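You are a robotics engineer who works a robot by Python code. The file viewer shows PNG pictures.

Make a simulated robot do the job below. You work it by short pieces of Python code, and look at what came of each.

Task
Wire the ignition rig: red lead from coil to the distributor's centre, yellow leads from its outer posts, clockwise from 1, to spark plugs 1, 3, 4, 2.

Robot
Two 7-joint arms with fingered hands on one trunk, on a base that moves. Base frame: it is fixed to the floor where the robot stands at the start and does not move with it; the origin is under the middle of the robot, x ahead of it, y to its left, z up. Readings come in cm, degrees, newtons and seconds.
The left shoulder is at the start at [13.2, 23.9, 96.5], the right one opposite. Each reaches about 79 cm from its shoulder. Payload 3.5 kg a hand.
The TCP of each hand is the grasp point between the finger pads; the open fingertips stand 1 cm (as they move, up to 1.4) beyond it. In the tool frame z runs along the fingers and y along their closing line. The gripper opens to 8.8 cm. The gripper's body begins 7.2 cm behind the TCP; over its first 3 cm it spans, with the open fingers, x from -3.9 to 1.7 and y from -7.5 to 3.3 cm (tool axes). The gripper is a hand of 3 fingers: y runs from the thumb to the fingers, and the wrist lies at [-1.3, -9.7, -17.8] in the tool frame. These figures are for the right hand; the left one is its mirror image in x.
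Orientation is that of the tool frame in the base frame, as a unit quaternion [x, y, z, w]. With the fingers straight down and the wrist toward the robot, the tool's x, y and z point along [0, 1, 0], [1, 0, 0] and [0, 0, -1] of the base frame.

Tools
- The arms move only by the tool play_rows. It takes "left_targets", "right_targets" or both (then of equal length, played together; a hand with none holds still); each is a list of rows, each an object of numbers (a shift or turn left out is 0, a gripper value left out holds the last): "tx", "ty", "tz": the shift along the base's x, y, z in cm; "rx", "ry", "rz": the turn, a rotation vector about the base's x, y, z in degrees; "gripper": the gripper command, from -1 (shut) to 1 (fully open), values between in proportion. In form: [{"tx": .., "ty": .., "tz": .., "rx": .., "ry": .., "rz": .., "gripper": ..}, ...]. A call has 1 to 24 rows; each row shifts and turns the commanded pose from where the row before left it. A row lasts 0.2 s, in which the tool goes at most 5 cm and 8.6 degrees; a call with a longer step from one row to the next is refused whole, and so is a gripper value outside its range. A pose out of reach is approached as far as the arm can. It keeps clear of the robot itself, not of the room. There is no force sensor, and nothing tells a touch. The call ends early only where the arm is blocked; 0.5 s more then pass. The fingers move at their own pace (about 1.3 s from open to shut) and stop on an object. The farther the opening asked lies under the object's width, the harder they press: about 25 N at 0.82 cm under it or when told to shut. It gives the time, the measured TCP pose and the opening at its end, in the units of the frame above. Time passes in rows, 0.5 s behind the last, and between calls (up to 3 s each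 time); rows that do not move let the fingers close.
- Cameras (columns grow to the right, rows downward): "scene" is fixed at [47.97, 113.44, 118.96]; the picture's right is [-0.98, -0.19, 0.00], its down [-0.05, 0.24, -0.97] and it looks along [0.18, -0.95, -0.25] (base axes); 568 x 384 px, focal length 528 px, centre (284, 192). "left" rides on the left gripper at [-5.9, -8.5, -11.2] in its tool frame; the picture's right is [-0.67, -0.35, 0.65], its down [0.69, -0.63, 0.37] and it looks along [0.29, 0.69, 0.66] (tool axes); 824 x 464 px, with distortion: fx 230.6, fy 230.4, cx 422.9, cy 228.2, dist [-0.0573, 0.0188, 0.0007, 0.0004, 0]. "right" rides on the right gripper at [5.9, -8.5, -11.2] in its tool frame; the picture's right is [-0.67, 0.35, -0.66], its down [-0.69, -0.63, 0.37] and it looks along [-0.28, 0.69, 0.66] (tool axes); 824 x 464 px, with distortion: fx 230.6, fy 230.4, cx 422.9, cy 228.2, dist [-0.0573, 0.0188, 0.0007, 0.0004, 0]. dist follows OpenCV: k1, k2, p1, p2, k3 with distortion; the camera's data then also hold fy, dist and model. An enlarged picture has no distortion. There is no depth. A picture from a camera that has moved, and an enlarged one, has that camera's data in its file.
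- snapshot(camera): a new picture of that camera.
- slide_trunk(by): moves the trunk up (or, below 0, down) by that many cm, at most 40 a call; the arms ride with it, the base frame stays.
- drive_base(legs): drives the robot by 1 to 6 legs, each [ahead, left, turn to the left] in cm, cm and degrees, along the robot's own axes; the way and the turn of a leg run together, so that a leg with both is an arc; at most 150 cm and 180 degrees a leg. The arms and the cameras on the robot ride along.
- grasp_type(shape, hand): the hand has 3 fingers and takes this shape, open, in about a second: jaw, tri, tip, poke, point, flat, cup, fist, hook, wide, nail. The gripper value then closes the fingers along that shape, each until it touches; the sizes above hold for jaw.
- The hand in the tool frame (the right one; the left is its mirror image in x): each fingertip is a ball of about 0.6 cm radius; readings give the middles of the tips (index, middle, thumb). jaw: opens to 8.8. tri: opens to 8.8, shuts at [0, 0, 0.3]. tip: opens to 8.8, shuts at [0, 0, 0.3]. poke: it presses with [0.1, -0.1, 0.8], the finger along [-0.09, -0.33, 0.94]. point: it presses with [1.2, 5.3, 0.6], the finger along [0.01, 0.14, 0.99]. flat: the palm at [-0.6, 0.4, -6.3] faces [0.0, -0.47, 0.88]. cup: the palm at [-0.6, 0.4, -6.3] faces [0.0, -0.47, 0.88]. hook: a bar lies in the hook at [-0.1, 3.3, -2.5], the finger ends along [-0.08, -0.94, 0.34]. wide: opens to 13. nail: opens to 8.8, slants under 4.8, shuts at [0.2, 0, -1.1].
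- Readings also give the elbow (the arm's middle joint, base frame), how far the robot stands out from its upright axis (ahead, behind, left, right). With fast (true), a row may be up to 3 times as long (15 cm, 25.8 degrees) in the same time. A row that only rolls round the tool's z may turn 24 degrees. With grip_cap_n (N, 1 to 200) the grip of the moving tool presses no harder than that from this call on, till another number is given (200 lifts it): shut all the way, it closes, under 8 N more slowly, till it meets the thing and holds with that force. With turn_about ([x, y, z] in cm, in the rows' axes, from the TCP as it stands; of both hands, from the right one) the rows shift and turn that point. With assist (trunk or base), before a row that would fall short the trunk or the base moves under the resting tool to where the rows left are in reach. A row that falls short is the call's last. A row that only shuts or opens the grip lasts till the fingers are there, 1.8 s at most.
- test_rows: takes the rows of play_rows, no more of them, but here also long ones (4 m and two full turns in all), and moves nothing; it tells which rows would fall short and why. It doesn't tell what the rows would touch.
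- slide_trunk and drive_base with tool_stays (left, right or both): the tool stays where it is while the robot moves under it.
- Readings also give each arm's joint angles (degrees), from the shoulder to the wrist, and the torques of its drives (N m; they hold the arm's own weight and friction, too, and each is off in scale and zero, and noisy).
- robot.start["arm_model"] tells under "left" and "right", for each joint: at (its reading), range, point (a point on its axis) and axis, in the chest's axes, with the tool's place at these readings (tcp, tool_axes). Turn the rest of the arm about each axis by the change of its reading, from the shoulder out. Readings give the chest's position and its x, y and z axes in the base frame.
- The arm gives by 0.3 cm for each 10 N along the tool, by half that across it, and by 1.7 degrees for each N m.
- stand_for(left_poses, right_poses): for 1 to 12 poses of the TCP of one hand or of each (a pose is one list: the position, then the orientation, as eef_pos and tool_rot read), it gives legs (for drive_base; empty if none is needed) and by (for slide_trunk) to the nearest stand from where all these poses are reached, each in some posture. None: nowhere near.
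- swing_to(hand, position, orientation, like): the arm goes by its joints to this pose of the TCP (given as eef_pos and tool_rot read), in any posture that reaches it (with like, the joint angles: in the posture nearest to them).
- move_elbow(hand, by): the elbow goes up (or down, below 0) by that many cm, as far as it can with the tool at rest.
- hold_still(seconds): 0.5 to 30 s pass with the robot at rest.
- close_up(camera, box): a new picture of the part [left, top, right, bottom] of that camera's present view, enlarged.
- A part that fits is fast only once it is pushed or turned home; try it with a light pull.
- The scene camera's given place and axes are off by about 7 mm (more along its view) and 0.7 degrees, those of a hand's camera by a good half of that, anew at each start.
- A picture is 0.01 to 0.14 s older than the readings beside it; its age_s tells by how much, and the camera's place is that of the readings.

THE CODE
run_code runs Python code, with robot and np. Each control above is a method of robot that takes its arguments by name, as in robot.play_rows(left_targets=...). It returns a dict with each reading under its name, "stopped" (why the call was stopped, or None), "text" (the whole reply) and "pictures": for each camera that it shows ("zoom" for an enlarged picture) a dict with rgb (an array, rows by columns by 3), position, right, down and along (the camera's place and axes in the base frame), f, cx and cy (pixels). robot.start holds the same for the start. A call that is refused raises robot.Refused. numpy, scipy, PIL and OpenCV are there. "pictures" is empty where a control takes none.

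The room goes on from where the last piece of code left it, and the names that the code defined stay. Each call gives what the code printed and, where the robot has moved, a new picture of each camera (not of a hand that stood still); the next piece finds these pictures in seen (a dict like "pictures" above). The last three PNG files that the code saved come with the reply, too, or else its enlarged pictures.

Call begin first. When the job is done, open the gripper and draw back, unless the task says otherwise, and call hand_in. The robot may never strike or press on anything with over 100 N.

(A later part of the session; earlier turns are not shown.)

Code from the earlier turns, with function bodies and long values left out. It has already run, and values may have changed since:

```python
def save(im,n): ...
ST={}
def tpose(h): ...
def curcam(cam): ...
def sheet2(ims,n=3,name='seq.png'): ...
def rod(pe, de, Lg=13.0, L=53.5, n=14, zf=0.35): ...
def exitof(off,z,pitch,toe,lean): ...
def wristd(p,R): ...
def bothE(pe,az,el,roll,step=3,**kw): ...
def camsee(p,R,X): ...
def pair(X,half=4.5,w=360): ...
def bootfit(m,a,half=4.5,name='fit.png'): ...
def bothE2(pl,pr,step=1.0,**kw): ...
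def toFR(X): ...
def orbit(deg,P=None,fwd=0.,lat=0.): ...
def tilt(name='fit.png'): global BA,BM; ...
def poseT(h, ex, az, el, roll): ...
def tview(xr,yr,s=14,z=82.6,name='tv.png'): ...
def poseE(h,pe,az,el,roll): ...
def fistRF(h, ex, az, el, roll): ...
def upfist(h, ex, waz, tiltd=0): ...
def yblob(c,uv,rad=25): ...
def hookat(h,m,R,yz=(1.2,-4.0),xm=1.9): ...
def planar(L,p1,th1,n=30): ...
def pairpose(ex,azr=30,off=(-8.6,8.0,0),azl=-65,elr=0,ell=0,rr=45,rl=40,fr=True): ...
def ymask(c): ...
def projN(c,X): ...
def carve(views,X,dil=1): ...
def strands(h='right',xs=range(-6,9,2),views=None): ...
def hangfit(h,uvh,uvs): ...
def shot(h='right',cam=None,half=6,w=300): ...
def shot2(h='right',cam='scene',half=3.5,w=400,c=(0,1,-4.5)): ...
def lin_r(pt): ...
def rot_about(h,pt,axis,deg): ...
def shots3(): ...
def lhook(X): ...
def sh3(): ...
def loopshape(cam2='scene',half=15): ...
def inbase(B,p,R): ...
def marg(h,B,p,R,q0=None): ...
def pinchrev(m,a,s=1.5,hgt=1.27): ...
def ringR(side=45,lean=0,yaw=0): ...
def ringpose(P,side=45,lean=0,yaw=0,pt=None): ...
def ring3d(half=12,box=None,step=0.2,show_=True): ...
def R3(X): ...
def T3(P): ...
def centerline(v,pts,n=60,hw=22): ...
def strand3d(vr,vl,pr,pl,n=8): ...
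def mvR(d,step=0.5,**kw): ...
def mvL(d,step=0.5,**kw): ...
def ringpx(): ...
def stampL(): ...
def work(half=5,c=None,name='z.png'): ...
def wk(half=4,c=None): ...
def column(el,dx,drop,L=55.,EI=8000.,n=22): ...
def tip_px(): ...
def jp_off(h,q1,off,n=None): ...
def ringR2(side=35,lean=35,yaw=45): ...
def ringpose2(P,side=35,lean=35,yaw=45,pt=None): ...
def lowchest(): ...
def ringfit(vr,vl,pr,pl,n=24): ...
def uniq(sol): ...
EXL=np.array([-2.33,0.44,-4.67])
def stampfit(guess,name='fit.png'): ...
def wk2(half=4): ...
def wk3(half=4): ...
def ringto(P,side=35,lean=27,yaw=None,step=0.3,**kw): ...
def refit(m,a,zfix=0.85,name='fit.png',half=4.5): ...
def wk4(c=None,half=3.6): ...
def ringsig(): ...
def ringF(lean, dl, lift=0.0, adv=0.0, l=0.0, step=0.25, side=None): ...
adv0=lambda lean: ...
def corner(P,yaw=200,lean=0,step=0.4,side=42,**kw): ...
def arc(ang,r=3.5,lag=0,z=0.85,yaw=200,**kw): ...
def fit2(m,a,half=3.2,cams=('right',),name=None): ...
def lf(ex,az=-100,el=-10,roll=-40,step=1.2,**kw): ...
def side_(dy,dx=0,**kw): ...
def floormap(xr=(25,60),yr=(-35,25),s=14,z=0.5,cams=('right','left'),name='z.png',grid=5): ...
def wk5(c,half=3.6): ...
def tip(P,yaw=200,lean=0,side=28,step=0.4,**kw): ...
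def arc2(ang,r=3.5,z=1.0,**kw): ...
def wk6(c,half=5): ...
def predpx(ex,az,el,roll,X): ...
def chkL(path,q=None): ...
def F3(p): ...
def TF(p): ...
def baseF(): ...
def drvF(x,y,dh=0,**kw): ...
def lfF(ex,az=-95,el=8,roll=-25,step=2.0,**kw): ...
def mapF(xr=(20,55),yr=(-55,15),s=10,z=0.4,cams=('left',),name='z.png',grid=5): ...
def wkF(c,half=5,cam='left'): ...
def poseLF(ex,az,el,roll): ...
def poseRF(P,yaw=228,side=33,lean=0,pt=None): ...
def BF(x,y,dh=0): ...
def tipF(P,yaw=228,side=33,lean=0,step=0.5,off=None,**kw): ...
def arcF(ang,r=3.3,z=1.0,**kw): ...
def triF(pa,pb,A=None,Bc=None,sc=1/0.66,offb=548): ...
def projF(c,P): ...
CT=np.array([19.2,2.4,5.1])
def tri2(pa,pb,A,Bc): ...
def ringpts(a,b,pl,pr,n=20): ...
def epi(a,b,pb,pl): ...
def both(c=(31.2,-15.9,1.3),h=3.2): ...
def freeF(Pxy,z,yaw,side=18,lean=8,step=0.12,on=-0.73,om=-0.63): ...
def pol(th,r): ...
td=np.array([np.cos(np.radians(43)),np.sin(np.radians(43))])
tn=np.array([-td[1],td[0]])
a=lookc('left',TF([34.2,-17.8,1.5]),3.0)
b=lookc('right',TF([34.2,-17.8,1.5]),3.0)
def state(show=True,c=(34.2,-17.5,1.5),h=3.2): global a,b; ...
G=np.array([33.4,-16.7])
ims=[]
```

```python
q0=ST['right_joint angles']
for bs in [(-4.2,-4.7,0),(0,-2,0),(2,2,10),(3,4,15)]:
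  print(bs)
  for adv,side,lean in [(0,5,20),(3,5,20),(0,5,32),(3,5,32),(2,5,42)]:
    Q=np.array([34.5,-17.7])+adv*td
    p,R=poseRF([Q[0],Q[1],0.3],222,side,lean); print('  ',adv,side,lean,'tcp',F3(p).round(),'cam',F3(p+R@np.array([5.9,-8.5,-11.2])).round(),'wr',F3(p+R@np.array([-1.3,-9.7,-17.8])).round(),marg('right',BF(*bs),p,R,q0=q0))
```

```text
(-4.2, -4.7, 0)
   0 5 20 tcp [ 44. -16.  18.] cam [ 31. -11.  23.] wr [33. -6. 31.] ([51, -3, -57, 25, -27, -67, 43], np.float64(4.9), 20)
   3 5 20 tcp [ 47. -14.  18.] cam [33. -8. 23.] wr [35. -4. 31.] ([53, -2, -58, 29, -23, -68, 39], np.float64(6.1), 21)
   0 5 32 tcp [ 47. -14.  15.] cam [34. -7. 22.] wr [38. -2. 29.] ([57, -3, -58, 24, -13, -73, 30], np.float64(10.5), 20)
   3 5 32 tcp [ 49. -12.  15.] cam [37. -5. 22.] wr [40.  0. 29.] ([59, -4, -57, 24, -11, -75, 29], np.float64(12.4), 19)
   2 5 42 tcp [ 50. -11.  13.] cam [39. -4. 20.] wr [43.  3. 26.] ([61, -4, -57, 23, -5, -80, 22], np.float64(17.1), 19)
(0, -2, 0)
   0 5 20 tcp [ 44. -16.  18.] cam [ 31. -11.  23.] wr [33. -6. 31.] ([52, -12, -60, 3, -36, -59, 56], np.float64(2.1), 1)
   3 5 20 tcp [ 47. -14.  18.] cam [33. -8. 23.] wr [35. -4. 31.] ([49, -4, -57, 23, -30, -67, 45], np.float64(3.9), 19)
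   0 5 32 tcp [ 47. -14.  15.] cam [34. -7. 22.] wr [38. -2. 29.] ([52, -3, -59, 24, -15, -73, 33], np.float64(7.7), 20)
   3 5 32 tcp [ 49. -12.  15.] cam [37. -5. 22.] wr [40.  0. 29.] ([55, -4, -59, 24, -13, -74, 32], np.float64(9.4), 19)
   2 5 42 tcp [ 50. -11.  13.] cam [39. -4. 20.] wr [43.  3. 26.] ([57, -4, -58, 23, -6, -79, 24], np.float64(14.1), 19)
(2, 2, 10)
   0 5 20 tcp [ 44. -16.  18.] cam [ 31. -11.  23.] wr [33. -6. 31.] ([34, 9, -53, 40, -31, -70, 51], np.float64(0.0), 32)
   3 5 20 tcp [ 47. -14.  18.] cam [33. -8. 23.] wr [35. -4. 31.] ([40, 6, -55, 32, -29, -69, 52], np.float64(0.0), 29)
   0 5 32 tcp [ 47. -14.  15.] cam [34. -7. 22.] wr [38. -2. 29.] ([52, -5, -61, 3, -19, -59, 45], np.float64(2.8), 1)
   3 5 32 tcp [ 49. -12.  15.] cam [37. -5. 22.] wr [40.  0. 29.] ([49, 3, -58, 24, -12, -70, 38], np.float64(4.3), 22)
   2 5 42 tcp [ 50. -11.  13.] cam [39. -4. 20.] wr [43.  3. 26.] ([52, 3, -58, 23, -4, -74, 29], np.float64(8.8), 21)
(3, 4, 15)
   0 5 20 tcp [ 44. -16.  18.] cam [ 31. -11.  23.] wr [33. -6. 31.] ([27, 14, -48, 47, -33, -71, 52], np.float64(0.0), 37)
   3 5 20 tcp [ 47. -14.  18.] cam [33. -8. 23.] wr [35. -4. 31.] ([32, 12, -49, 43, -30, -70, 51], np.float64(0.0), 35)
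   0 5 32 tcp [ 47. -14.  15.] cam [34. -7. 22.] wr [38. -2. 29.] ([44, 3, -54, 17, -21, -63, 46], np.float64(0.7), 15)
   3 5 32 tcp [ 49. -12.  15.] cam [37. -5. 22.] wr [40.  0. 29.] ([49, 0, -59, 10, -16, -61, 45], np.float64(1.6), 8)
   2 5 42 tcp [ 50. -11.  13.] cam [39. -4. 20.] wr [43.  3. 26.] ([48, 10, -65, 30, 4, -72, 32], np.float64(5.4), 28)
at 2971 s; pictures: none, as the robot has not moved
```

```python
ims=[]
k2=dict(side=10,lean=8,on=-0.73,om=-1.1)
freeF([34.0,-15.2],0.6,221,step=0.15,**k2); state()
freeF([33.2,-14.8],0.8,221,step=0.12,**k2); state()
sheet2(ims,2)
```

```text
[ 34.08 -15.18] 0.48 [ 45.   1. -59.  29. -37. -61.  59.] None
[ 33.39 -14.85] 0.76 [ 43.   2. -58.  33. -37. -63.  58.] None
at 2979 s; pictures: scene, right, seq.png
```

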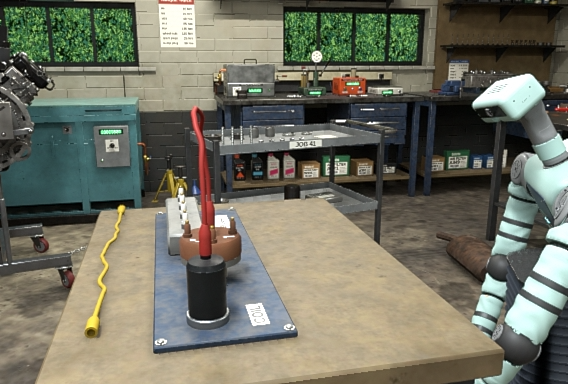

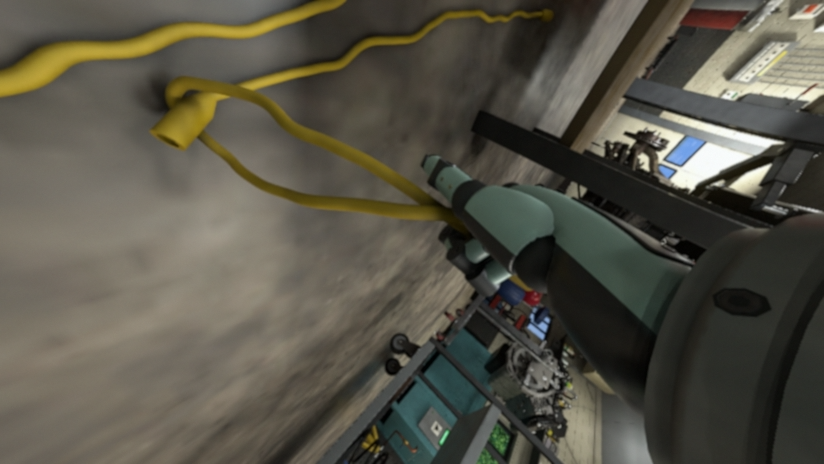

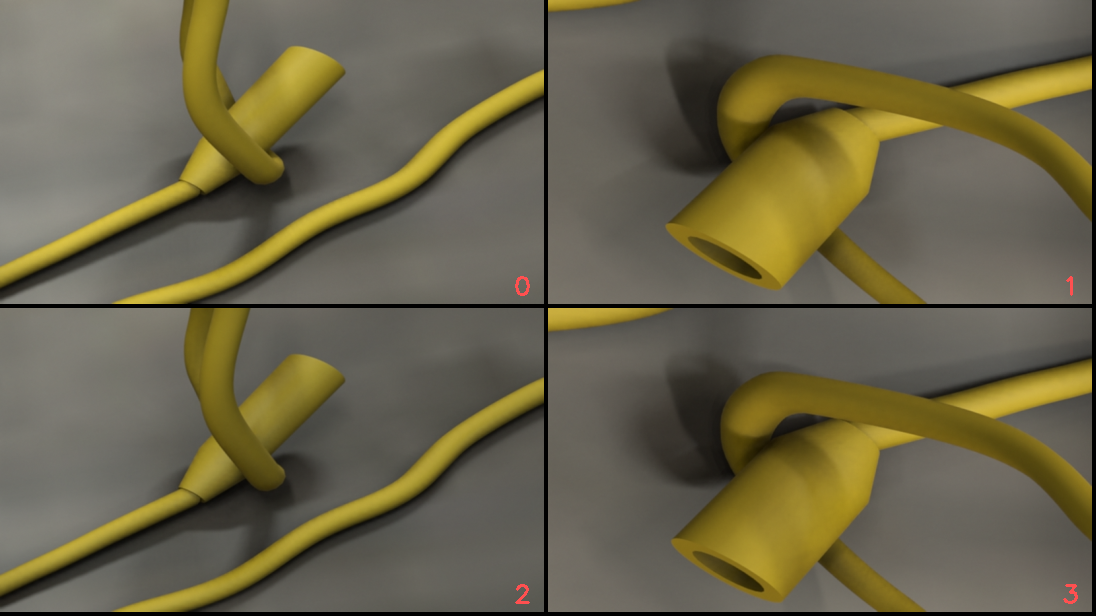

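```python
ims=[]
for G in ([34.0,-14.0],[34.8,-13.3]):
    freeF(G,0.75,221,step=0.12,**k2); state()
sheet2(ims,2)
```

```text
[ 33.7  -14.05] 1.02 [ 45.  -0. -58.  29. -36. -62.  57.] None
[ 34.84 -13.39] 0.66 [ 52.  -6. -69.  14. -30. -58.  66.] None
at 2984 s; pictures: scene, right, seq.png
```

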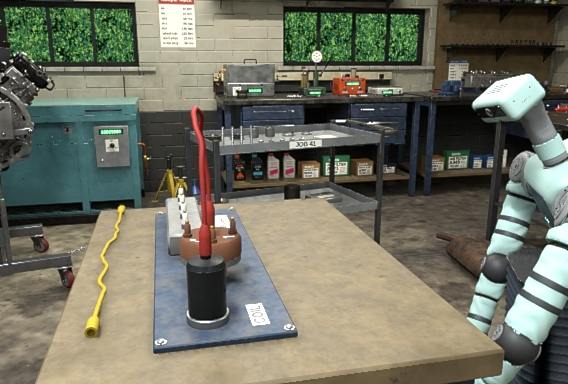

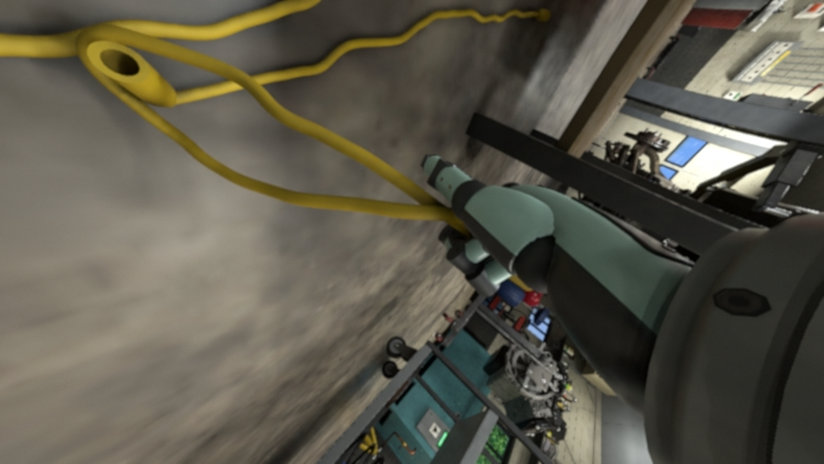

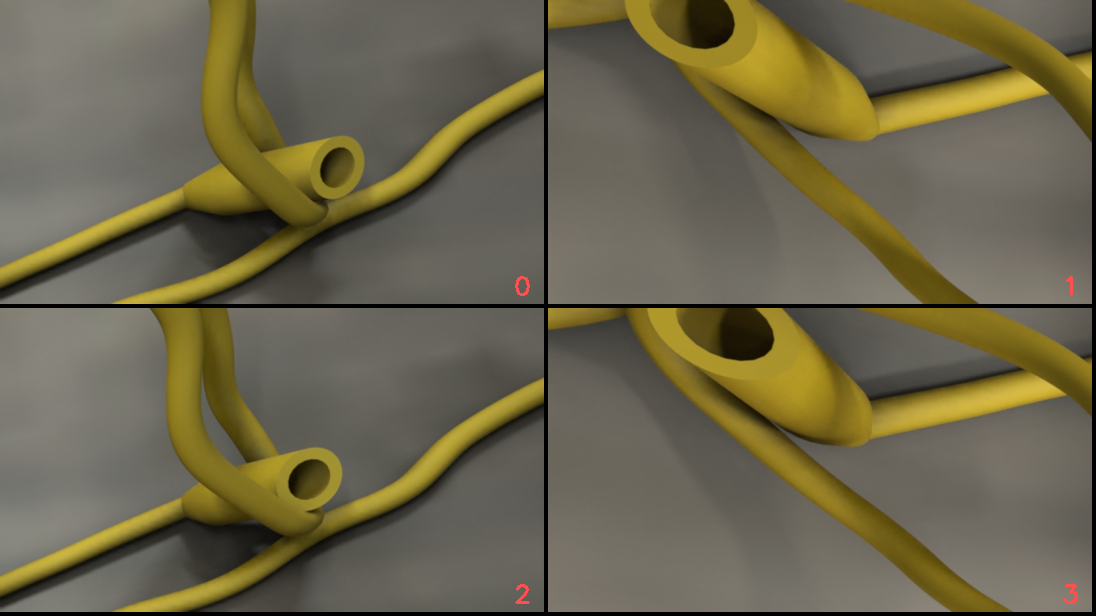

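```python
ims=[]; state(c=(33.5,-15.8,1.8),h=3.2)
save(np.vstack([a['rgb'],b['rgb']]),'z1.png')
```

```text
at 2984 s; pictures: z1.png
```

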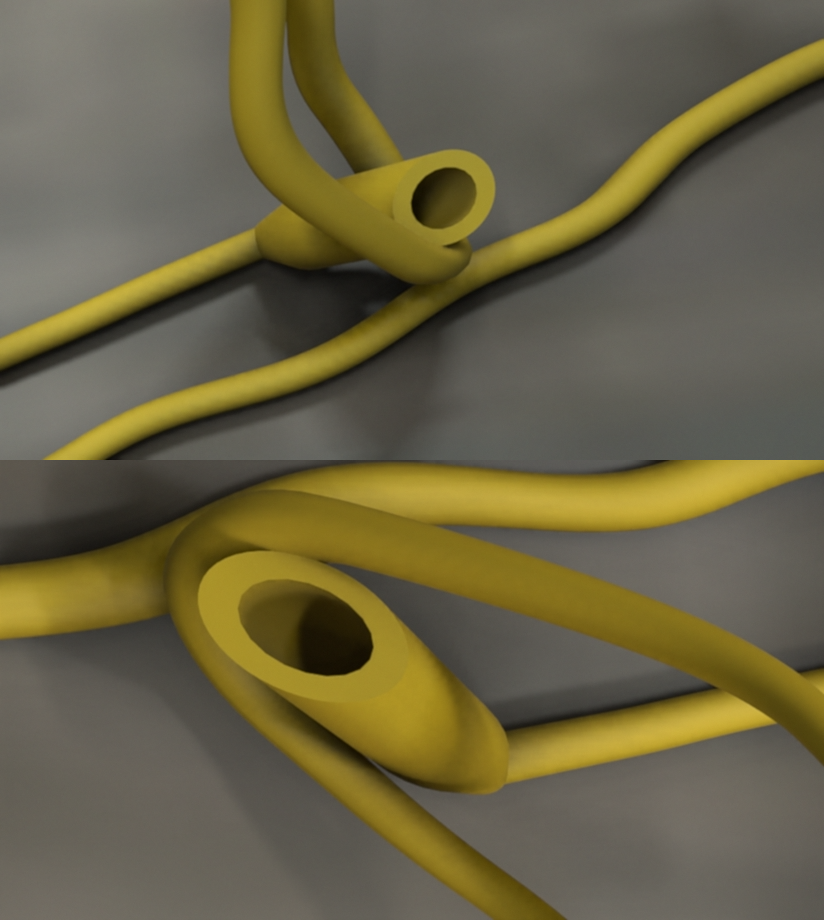

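```python
def bootF(ml,mr,nl,nr):
    m=tri2(ml,mr,a,b); n_=tri2(nl,nr,a,b); v=m[0]-n_[0]
    print('mouth',m,'neck',n_,'len %.2f tilt %.1f head %.0f'%(np.linalg.norm(v),np.degrees(np.arcsin(v[2]/np.linalg.norm(v))),np.degrees(np.arctan2(v[1],v[0]))%360)); return m[0],n_[0]
bootF((444,198),(305,167),(262,240),(500,300))
Lp=[(255,0),(255,110),(290,180),(360,230),(420,263),(452,257)]
for pb in [(640,155),(500,105),(380,75),(280,55),(215,75),(190,130)]: print(pb,epi(a,b,pb,Lp))
Rp=[(310,0),(315,70),(350,130),(385,170),(450,245)]
for pb in [(500,440),(400,360),(300,285),(230,215)]: print('R',pb,epi(a,b,pb,Rp))
```

```text
mouth (array([ 32.96, -15.2 ,   3.5 ]), array([0.02, 0.02])) neck (array([ 35.48, -16.32,   0.6 ]), array([0.07, 0.07])) len 4.00 tilt 46.4 head 156
(640, 155) (array([ 34.86, -12.79,   6.01]), array([0., 0.]), array([302.55, 188.97]))
(500, 105) (array([ 33.95, -13.22,   4.76]), array([0., 0.]), array([354.74, 226.24]))
(380, 75) (array([ 33.24, -13.72,   3.73]), array([0.01, 0.01]), array([395.65, 249.6 ]))
(280, 55) (array([ 32.63, -14.15,   3.08]), array([0., 0.]), array([435.32, 260.13]))
(215, 75) (array([ 32.38, -14.82,   2.43]), array([0.03, 0.03]), array([452., 257.]))
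(190, 130) (array([ 32.43, -15.77,   1.3 ]), array([0., 0.]), array([446.44, 258.04]))
R (500, 440) (array([ 35.44, -17.91,   3.14]), array([0., 0.]), array([326.22,  89.24]))
R (400, 360) (array([ 34.47, -17.5 ,   2.17]), array([0., 0.]), array([364.35, 146.4 ]))
R (300, 285) (array([ 33.56, -17.14,   1.47]), array([0., 0.]), array([402.9 , 190.66]))
R (230, 215) (array([ 32.9 , -16.63,   1.23]), array([0., 0.]), array([430.78, 222.82]))
at 2984 s; pictures: none, as the robot has not moved
```

```python
ims=[]
freeF([34.3,-14.6],0.8,220,step=0.12,side=13,lean=8,on=-0.73,om=-0.92); state(c=(33.8,-16.5,1.6))
freeF([34.0,-15.8],1.05,218,step=0.12,side=16,lean=8,on=-0.73,om=-0.75); state(c=(33.8,-16.5,1.6))
freeF([33.9,-16.6],1.25,216,step=0.12); state(c=(33.8,-16.5,1.6))
sheet2(ims,2)
```

```text
[ 34.38 -14.53] 0.89 [ 50.   4. -73.  31. -19. -62.  62.] None
[ 34.06 -15.82] 0.89 [ 48.   9. -71.  38. -16. -61.  59.] None
[ 33.9  -16.57] 1.2 [ 47.  13. -69.  43. -15. -61.  58.] None
at 2996 s; pictures: scene, right, seq.png
```

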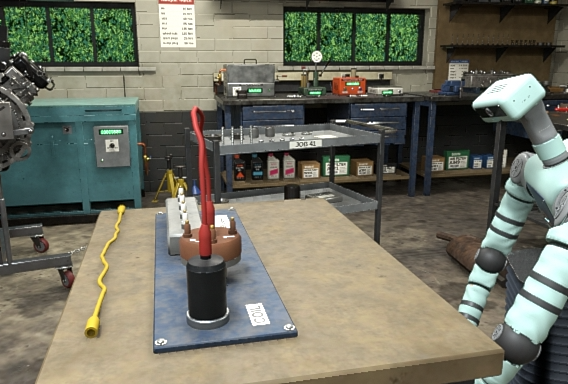

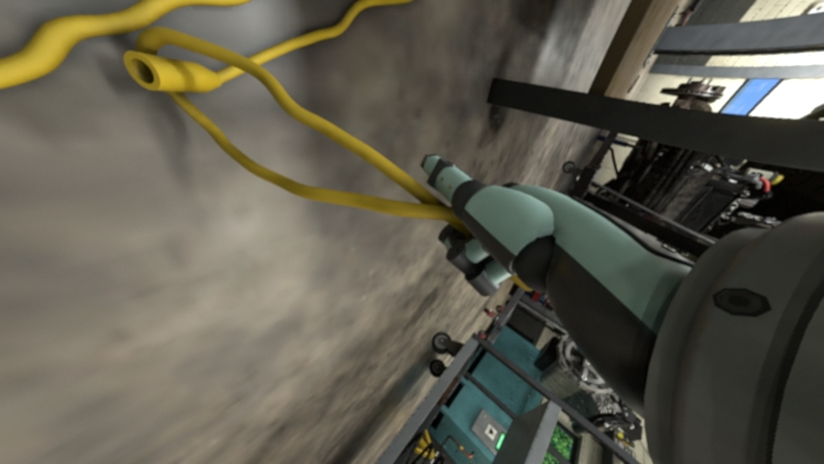

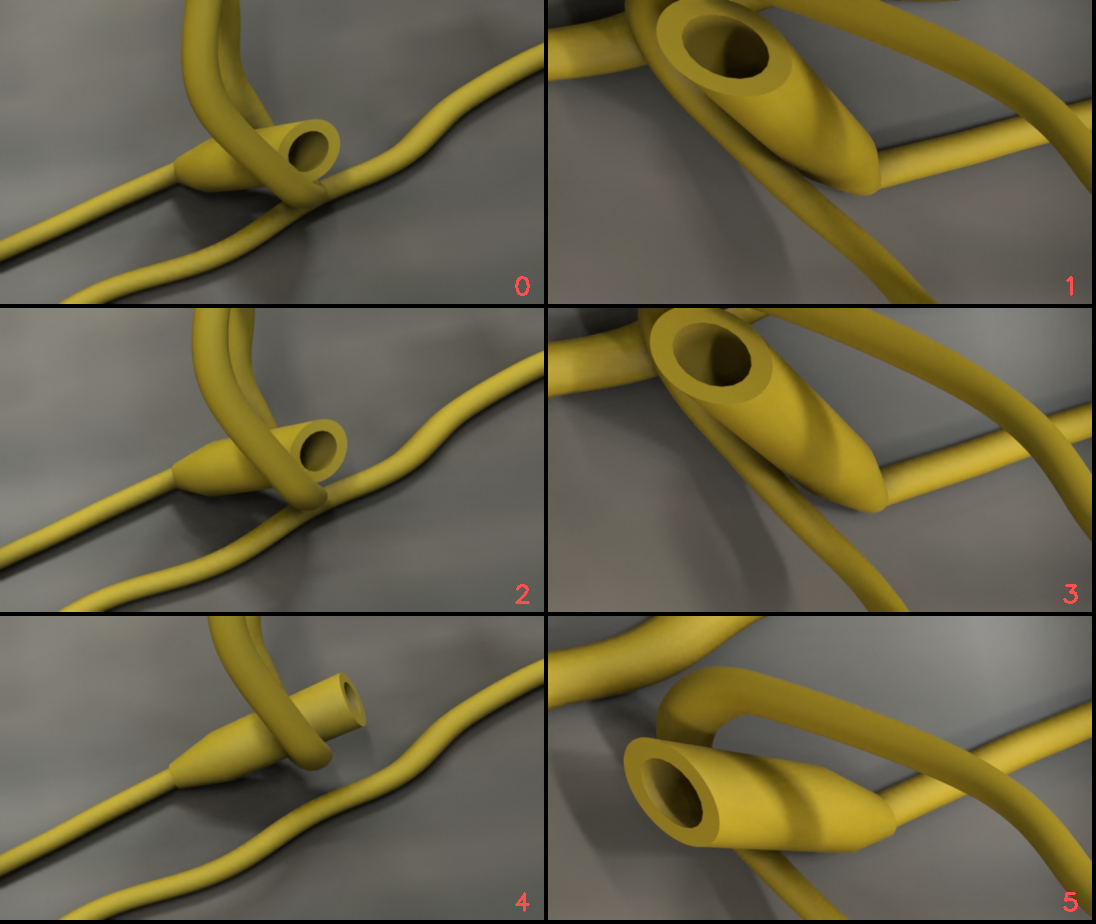

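```python
q0=ST['right_joint angles']
for bs in [(-4.2,-4.7,0),(0,-2,0),(0.5,1,5),(0,3,8)]:
  print(bs)
  for adv,z,side,lean in [(5,-0.4,18,0),(8,-0.9,18,0),(8,-0.9,18,-8),(8,-0.9,25,0),(8,-0.9,12,-5)]:
    Q=np.array([35.5,-16.4])+adv*td
    p,R=poseRF([Q[0],Q[1],z],222,side,lean); print('  ',adv,side,lean,'tcp',F3(p).round(),'wr',F3(p+R@np.array([-1.3,-9.7,-17.8])).round(),marg('right',BF(*bs),p,R,q0=q0))
print(ST['stands out'])
```

```text
(-4.2, -4.7, 0)
   5 18 0 tcp [ 47. -19.  17.] wr [ 34. -14.  32.] ([56, -6, -54, 3, -62, -39, 81], np.float64(1.1), 1)
   8 18 0 tcp [ 49. -17.  17.] wr [ 36. -12.  32.] ([59, -5, -45, 3, -67, -38, 76], np.float64(4.3), 1)
   8 18 -8 tcp [ 47. -18.  17.] wr [ 33. -15.  31.] ([54, -4, -53, 5, -75, -43, 96], np.float64(2.2), 3)
   8 25 0 tcp [ 51. -18.  15.] wr [ 39. -15.  32.] ([57, 0, -23, 9, -88, -24, 71], np.float64(4.4), 7)
   8 12 -5 tcp [ 47. -16.  18.] wr [ 32. -11.  31.] ([55, -8, -59, 3, -61, -51, 89], np.float64(3.0), 1)
(0, -2, 0)
   5 18 0 tcp [ 47. -19.  17.] wr [ 34. -14.  32.] ([43, 9, -60, 35, -44, -49, 66], np.float64(0.0), 32)
   8 18 0 tcp [ 49. -17.  17.] wr [ 36. -12.  32.] ([51, -1, -61, 14, -51, -43, 76], np.float64(0.3), 12)
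   8 18 -8 tcp [ 47. -18.  17.] wr [ 33. -15.  31.] ([44, 6, -61, 26, -60, -48, 87], np.float64(0.0), 24)
   8 25 0 tcp [ 51. -18.  15.] wr [ 39. -15.  32.] ([51, 3, -47, 17, -62, -30, 70], np.float64(0.9), 15)
   8 12 -5 tcp [ 47. -16.  18.] wr [ 32. -11.  31.] ([49, -3, -80, 11, -41, -57, 91], np.float64(0.1), 9)
(0.5, 1, 5)
   5 18 0 tcp [ 47. -19.  17.] wr [ 34. -14.  32.] ([36, 18, -55, 46, -43, -50, 66], np.float64(0.0), 41)
   8 18 0 tcp [ 49. -17.  17.] wr [ 36. -12.  32.] ([42, 13, -57, 36, -44, -48, 69], np.float64(0.0), 34)
   8 18 -8 tcp [ 47. -18.  17.] wr [ 33. -15.  31.] ([36, 16, -55, 40, -59, -49, 85], np.float64(0.0), 38)
   8 25 0 tcp [ 51. -18.  15.] wr [ 39. -15.  32.] ([44, 15, -56, 33, -45, -35, 68], np.float64(0.0), 31)
   8 12 -5 tcp [ 47. -16.  18.] wr [ 32. -11.  31.] ([37, 11, -57, 37, -54, -58, 80], np.float64(0.0), 34)
(0, 3, 8)
   5 18 0 tcp [ 47. -19.  17.] wr [ 34. -14.  32.] ([33, 22, -53, 49, -44, -49, 68], np.float64(0.0), 45)
   8 18 0 tcp [ 49. -17.  17.] wr [ 36. -12.  32.] ([38, 18, -54, 41, -44, -47, 69], np.float64(0.0), 39)
   8 18 -8 tcp [ 47. -18.  17.] wr [ 33. -15.  31.] ([33, 20, -53, 43, -61, -48, 86], np.float64(0.0), 41)
   8 25 0 tcp [ 51. -18.  15.] wr [ 39. -15.  32.] ([40, 20, -53, 37, -46, -35, 68], np.float64(0.0), 35)
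   8 12 -5 tcp [ 47. -16.  18.] wr [ 32. -11.  31.] ([34, 16, -54, 42, -54, -57, 80], np.float64(0.0), 39)
[50.9, 26.1, 37.7, 32.0]
at 2996 s; pictures: none, as the robot has not moved
```

```python
mapF(cams=('left','right'),xr=(14,42),yr=(-38,-2),s=18,z=0.5,grid=2)
save(curcam('left')['rgb'],'z1.png')
```

```text
at 2996 s; pictures: z.png, z1.png
```

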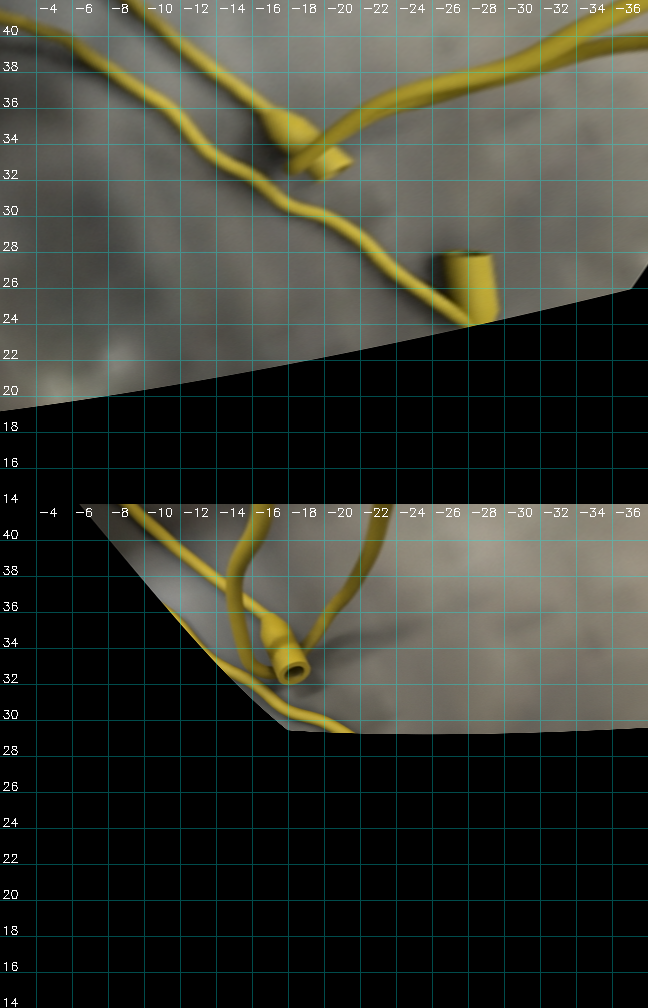

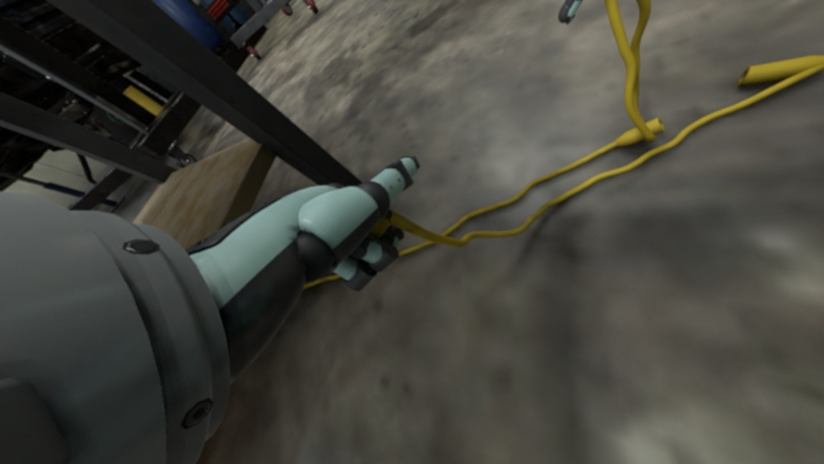

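```python
ims=[]
drvF(-4.5,4,8,tool_stays='both')
drvF(-2,4.5,8,tool_stays='both')
p,R=tpose('left'); print('L',F3(p+R@EXL),np.round(ST['left_joint angles'])); p,R=tpose('right'); print('R',F3(p+R@CT),np.round(ST['right_joint angles']))
state(c=(33.8,-16.5,1.6)); sheet2(ims,2)
save(robot.snapshot(camera='left')['pictures']['left']['rgb'],'z1.png')
```

```text
base [-20.2 -11.9 -18.7] None
baseF (array([-4.16,  2.39]), 6.8)
base [-17.5 -10.8 -17.4] None
baseF (array([-2.23,  4.58]), 8.1)
L [41.91  7.54 21.44] [ 60.   4. -88.  26.  28.  -7.  56.]
R [ 33.65 -17.82   1.2 ] [ 36.  34. -68.  60. -16. -61.  66.]
at 3000 s; pictures: scene, seq.png, z1.png
```

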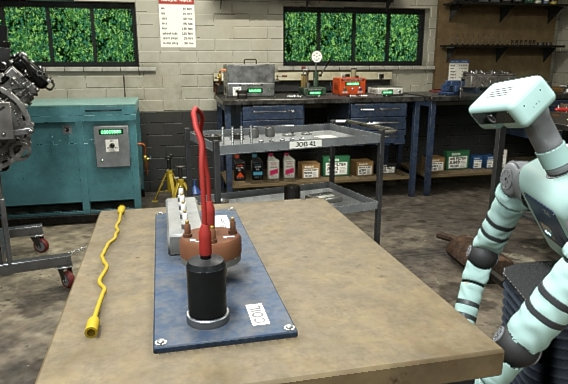

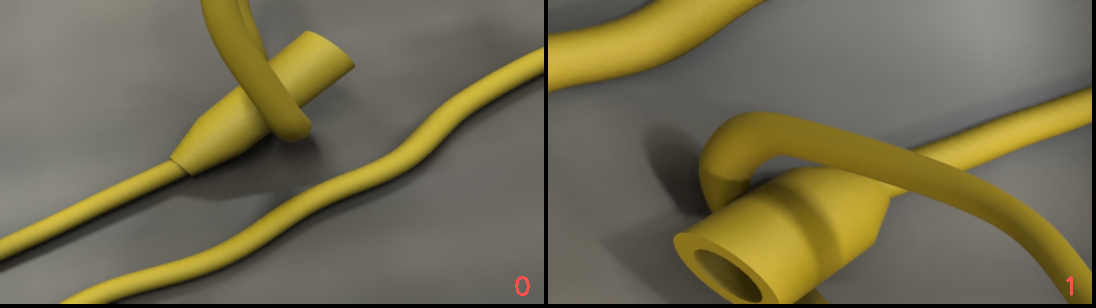

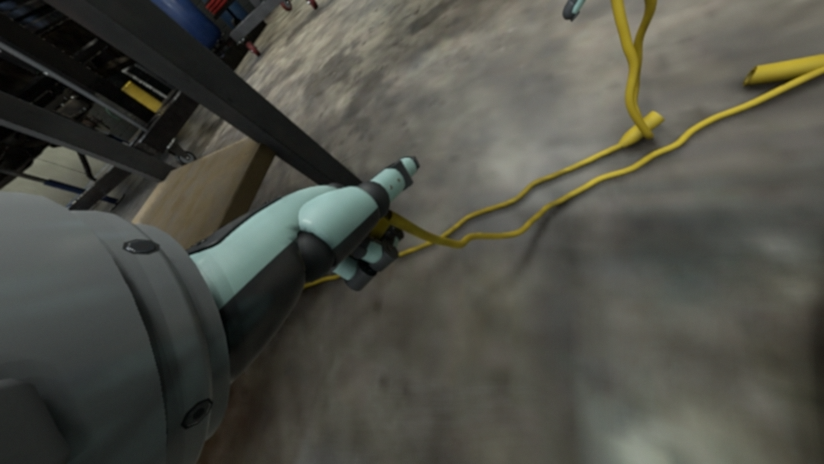

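```python
ims=[]
N0=np.array([33.55,-17.65])
def drag(adv,z,lat=0,yaw=220,side=18,lean=8,step=0.15):
    Q=N0+adv*td+lat*tn; r=tipF([Q[0],Q[1],z],yaw=yaw,side=side,lean=lean,step=step,off=0); print(adv,np.round(r[0],2),r[1],r[2])
drag(0.4,0.6); drag(2,0.15); state(c=(34.2,-17.3,1.6))
drag(3.5,-0.25); state(c=(34.2,-17.3,1.6))
drag(4.8,-0.5); state(c=(34.2,-17.3,1.6))
sheet2(ims,2)
```

```text
0.4 [ 33.66 -17.42   0.58] [ 38.  32. -70.  58. -18. -59.  66.] None
2 [ 35.   -16.34   0.26] [ 39.  30. -70.  54. -19. -57.  66.] None
3.5 [ 36.07 -15.23  -0.29] [ 42.  26. -70.  48. -18. -55.  64.] None
4.8 [ 36.96 -14.32  -0.52] [ 43.  24. -70.  45. -19. -54.  65.] None
at 3010 s; pictures: scene, right, seq.png
```

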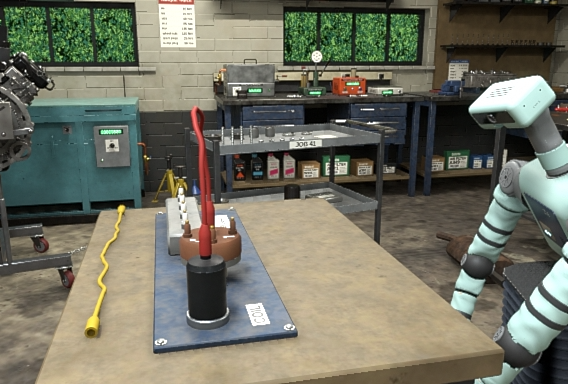

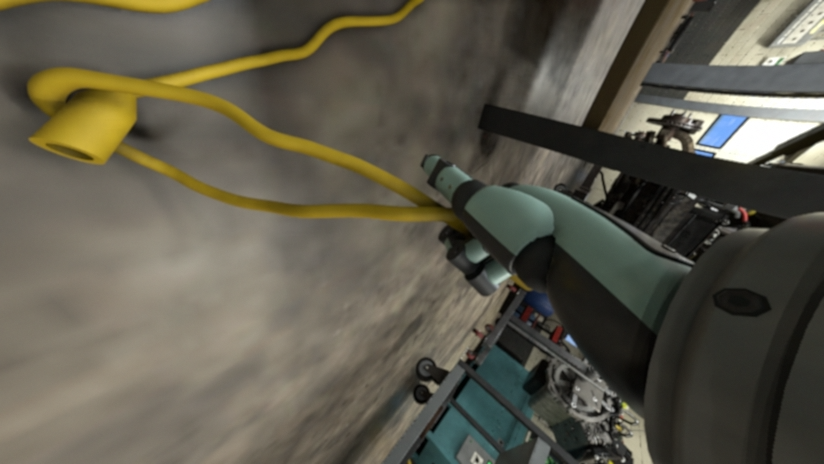

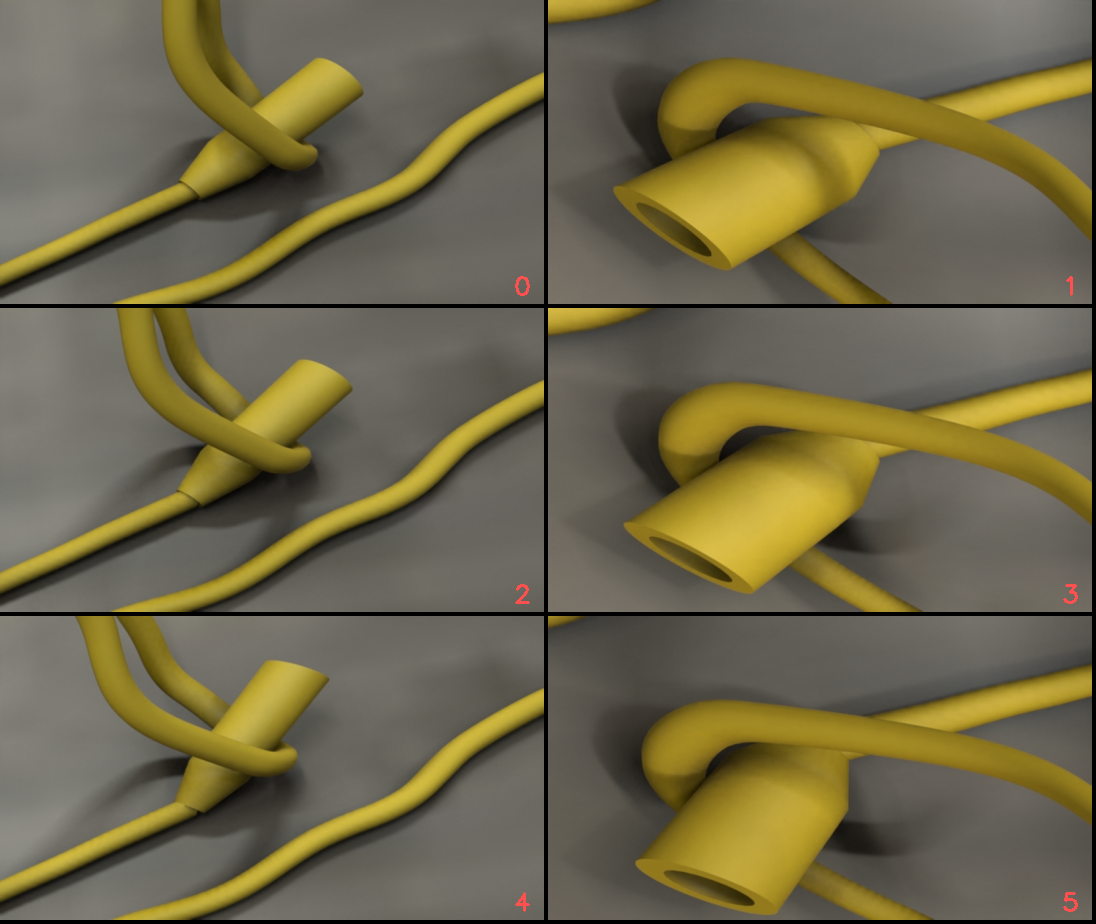

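```python
ims=[]
drag(4.8,-0.6,lat=1.0,side=13); state(c=(34.4,-17.3,1.6))
drag(5.3,-0.65,lat=1.5,side=11); state(c=(34.4,-17.3,1.6))
sheet2(ims,2)
```

```text
4.8 [ 36.45 -13.62  -0.77] [ 42.  20. -69.  45. -21. -62.  66.] None
5.3 [ 36.42 -12.93  -0.52] [ 41.  18. -68.  44. -23. -66.  67.] None
at 3016 s; pictures: scene, right, seq.png
```

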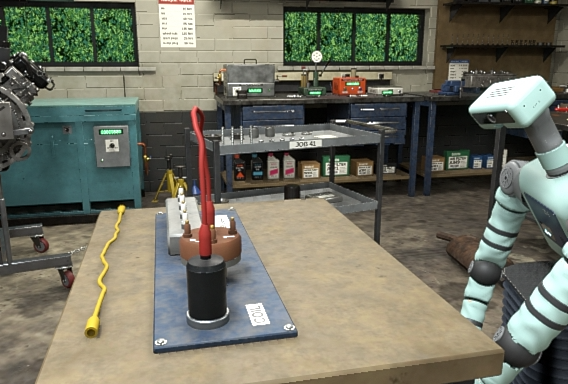

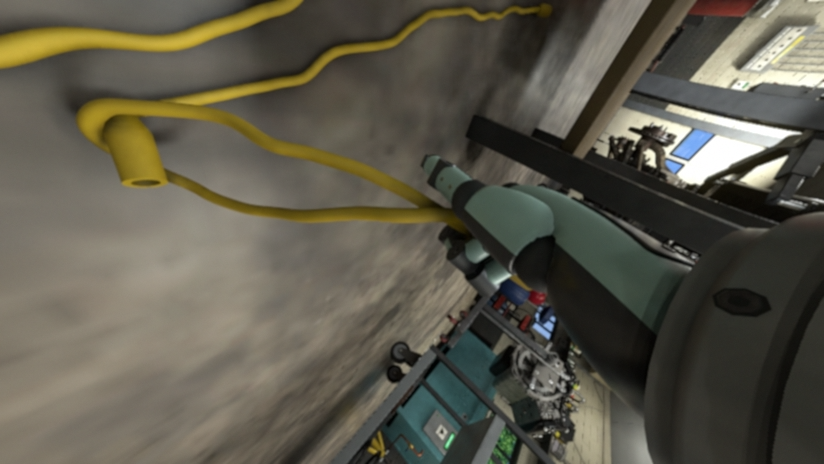

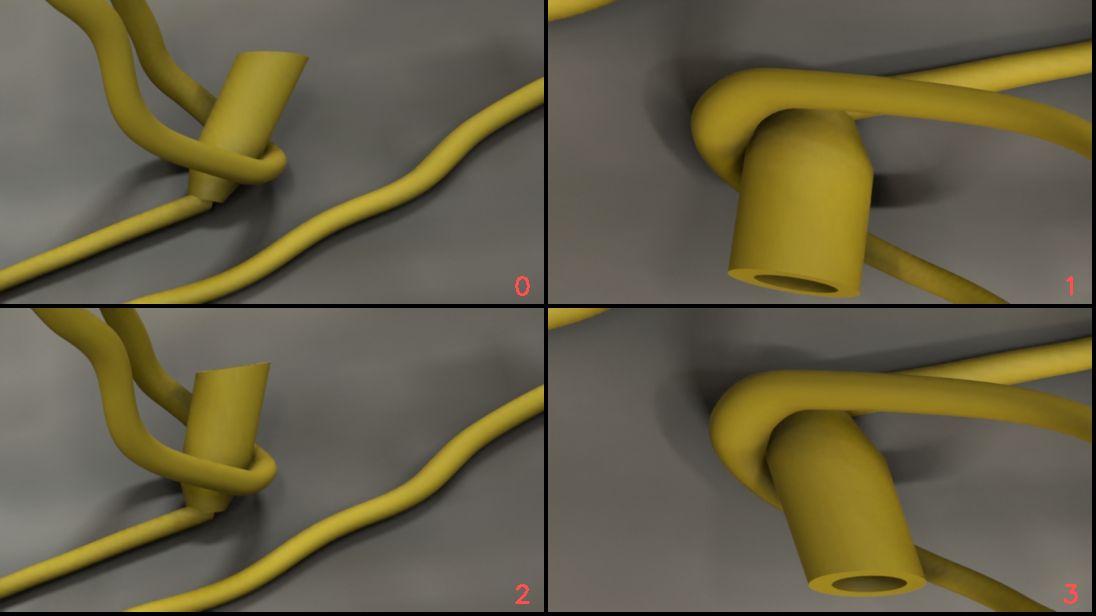

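```python
ims=[]; state(c=(35.3,-17.6,1.6),h=3.0)
save(np.vstack([a['rgb'],b['rgb']]),'z1.png')
```

```text
at 3016 s; pictures: z1.png
```

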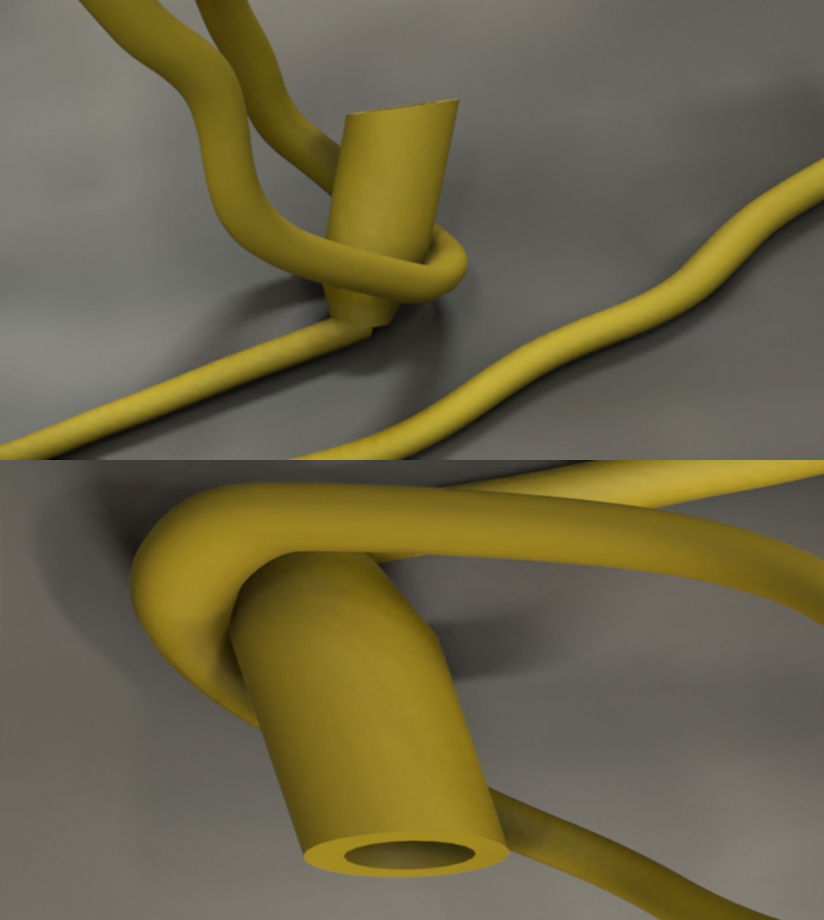

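```python
m,n_=bootF((402,107),(408,395),(362,322),(322,85))
Lp=[(120,0),(205,80),(222,160),(240,220),(290,252),(360,272),(425,283),(450,262),(440,240)]
for pb in [(700,85),(550,62),(400,55),(290,55),(210,75),(180,125),(200,190)]: print(pb,epi(a,b,pb,Lp))
Rp=[(220,0),(250,70),(285,130),(330,170),(440,240)]
for pb in [(700,450),(600,400),(520,365)]: print('R',pb,epi(a,b,pb,Rp))
print('tail',epi(a,b,(640,25),[(0,455),(170,385),(340,328)]))
```

```text
mouth (array([ 35.98, -18.97,   3.45]), array([0.04, 0.04])) neck (array([ 35.07, -16.12,   0.66]), array([0.1, 0.1])) len 4.09 tilt 43.0 head 288
(700, 85) (array([ 36.75, -13.3 ,   5.85]), array([0., 0.]), array([262.49, 234.39]))
(550, 62) (array([ 35.91, -13.95,   4.66]), array([0., 0.]), array([315.94, 259.41]))
(400, 55) (array([ 35.11, -14.74,   3.57]), array([0., 0.]), array([368.52, 273.44]))
(290, 55) (array([ 34.54, -15.35,   2.83]), array([0., 0.]), array([406.87, 279.93]))
(210, 75) (array([ 34.18, -16.01,   2.31]), array([0., 0.]), array([434.75, 274.81]))
(180, 125) (array([ 34.27, -17.12,   0.91]), array([0., 0.]), array([428.79, 279.82]))
(200, 190) (array([ 34.71, -18.39,  -0.57]), array([0.01, 0.01]), array([404.31, 279.5 ]))
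R (700, 450) (array([ 38.57, -18.58,   4.51]), array([0.01, 0.01]), array([249.95,  69.88]))
R (600, 400) (array([ 37.82, -18.68,   3.15]), array([0., 0.]), array([280.58, 122.42]))
R (520, 365) (array([ 37.15, -18.7 ,   2.41]), array([0., 0.]), array([310.01, 152.23]))
tail (array([ 37.56, -13.73,   0.78]), array([0., 0.]), array([173.9 , 383.69]))
at 3016 s; pictures: none, as the robot has not moved
```

```python
ims=[]
drag(3.0,0.0,lat=1.8,side=11,yaw=228,step=0.2); state(c=(34.4,-17.0,1.6))
drag(1.0,0.7,lat=1.6,side=9,yaw=236,lean=6,step=0.2); state(c=(34.4,-17.0,1.6))
drag(0.3,1.3,lat=0.6,side=8,yaw=242,lean=4,step=0.15); state(c=(34.4,-17.0,1.6))
sheet2(ims,2)
```

```text
3.0 [ 34.64 -14.3    0.19] [ 39.  24. -74.  53. -24. -66.  66.] None
1.0 [ 33.02 -15.85   0.57] [ 36.  28. -78.  59. -33. -68.  69.] None
0.3 [ 33.36 -16.85   1.23] [ 35.  33. -81.  62. -39. -67.  72.] None
at 3025 s; pictures: scene, right, seq.png
```

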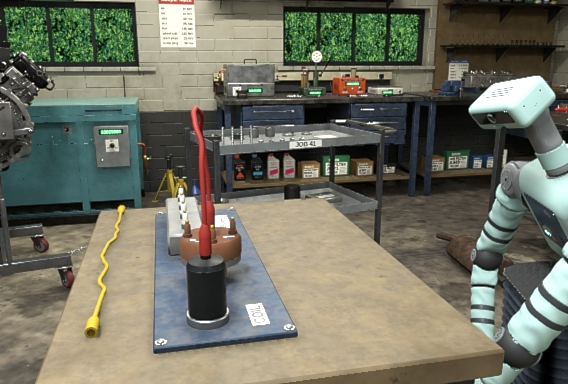

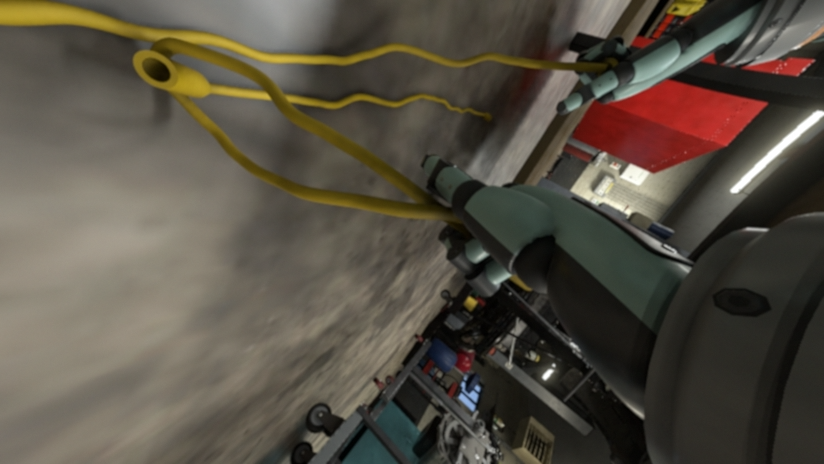

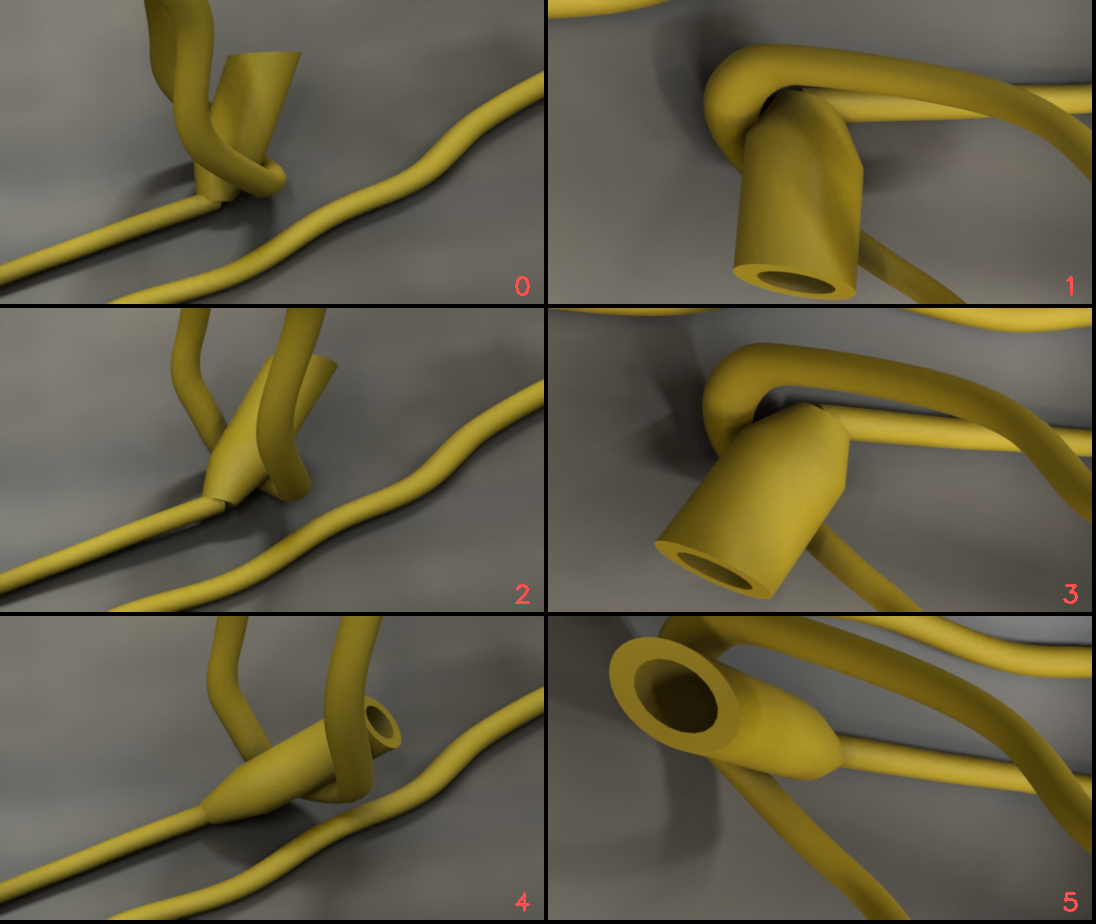

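```python
import datetime
ims=[]
state(h=3.5)
both(c=(34.2,-17.5,1.5),h=9)
sheet2(ims,2)
print(td,tn,N0)
```

```text
[0.73 0.68] [-0.68  0.73] [ 33.55 -17.65]
at 3026 s; pictures: seq.png
```

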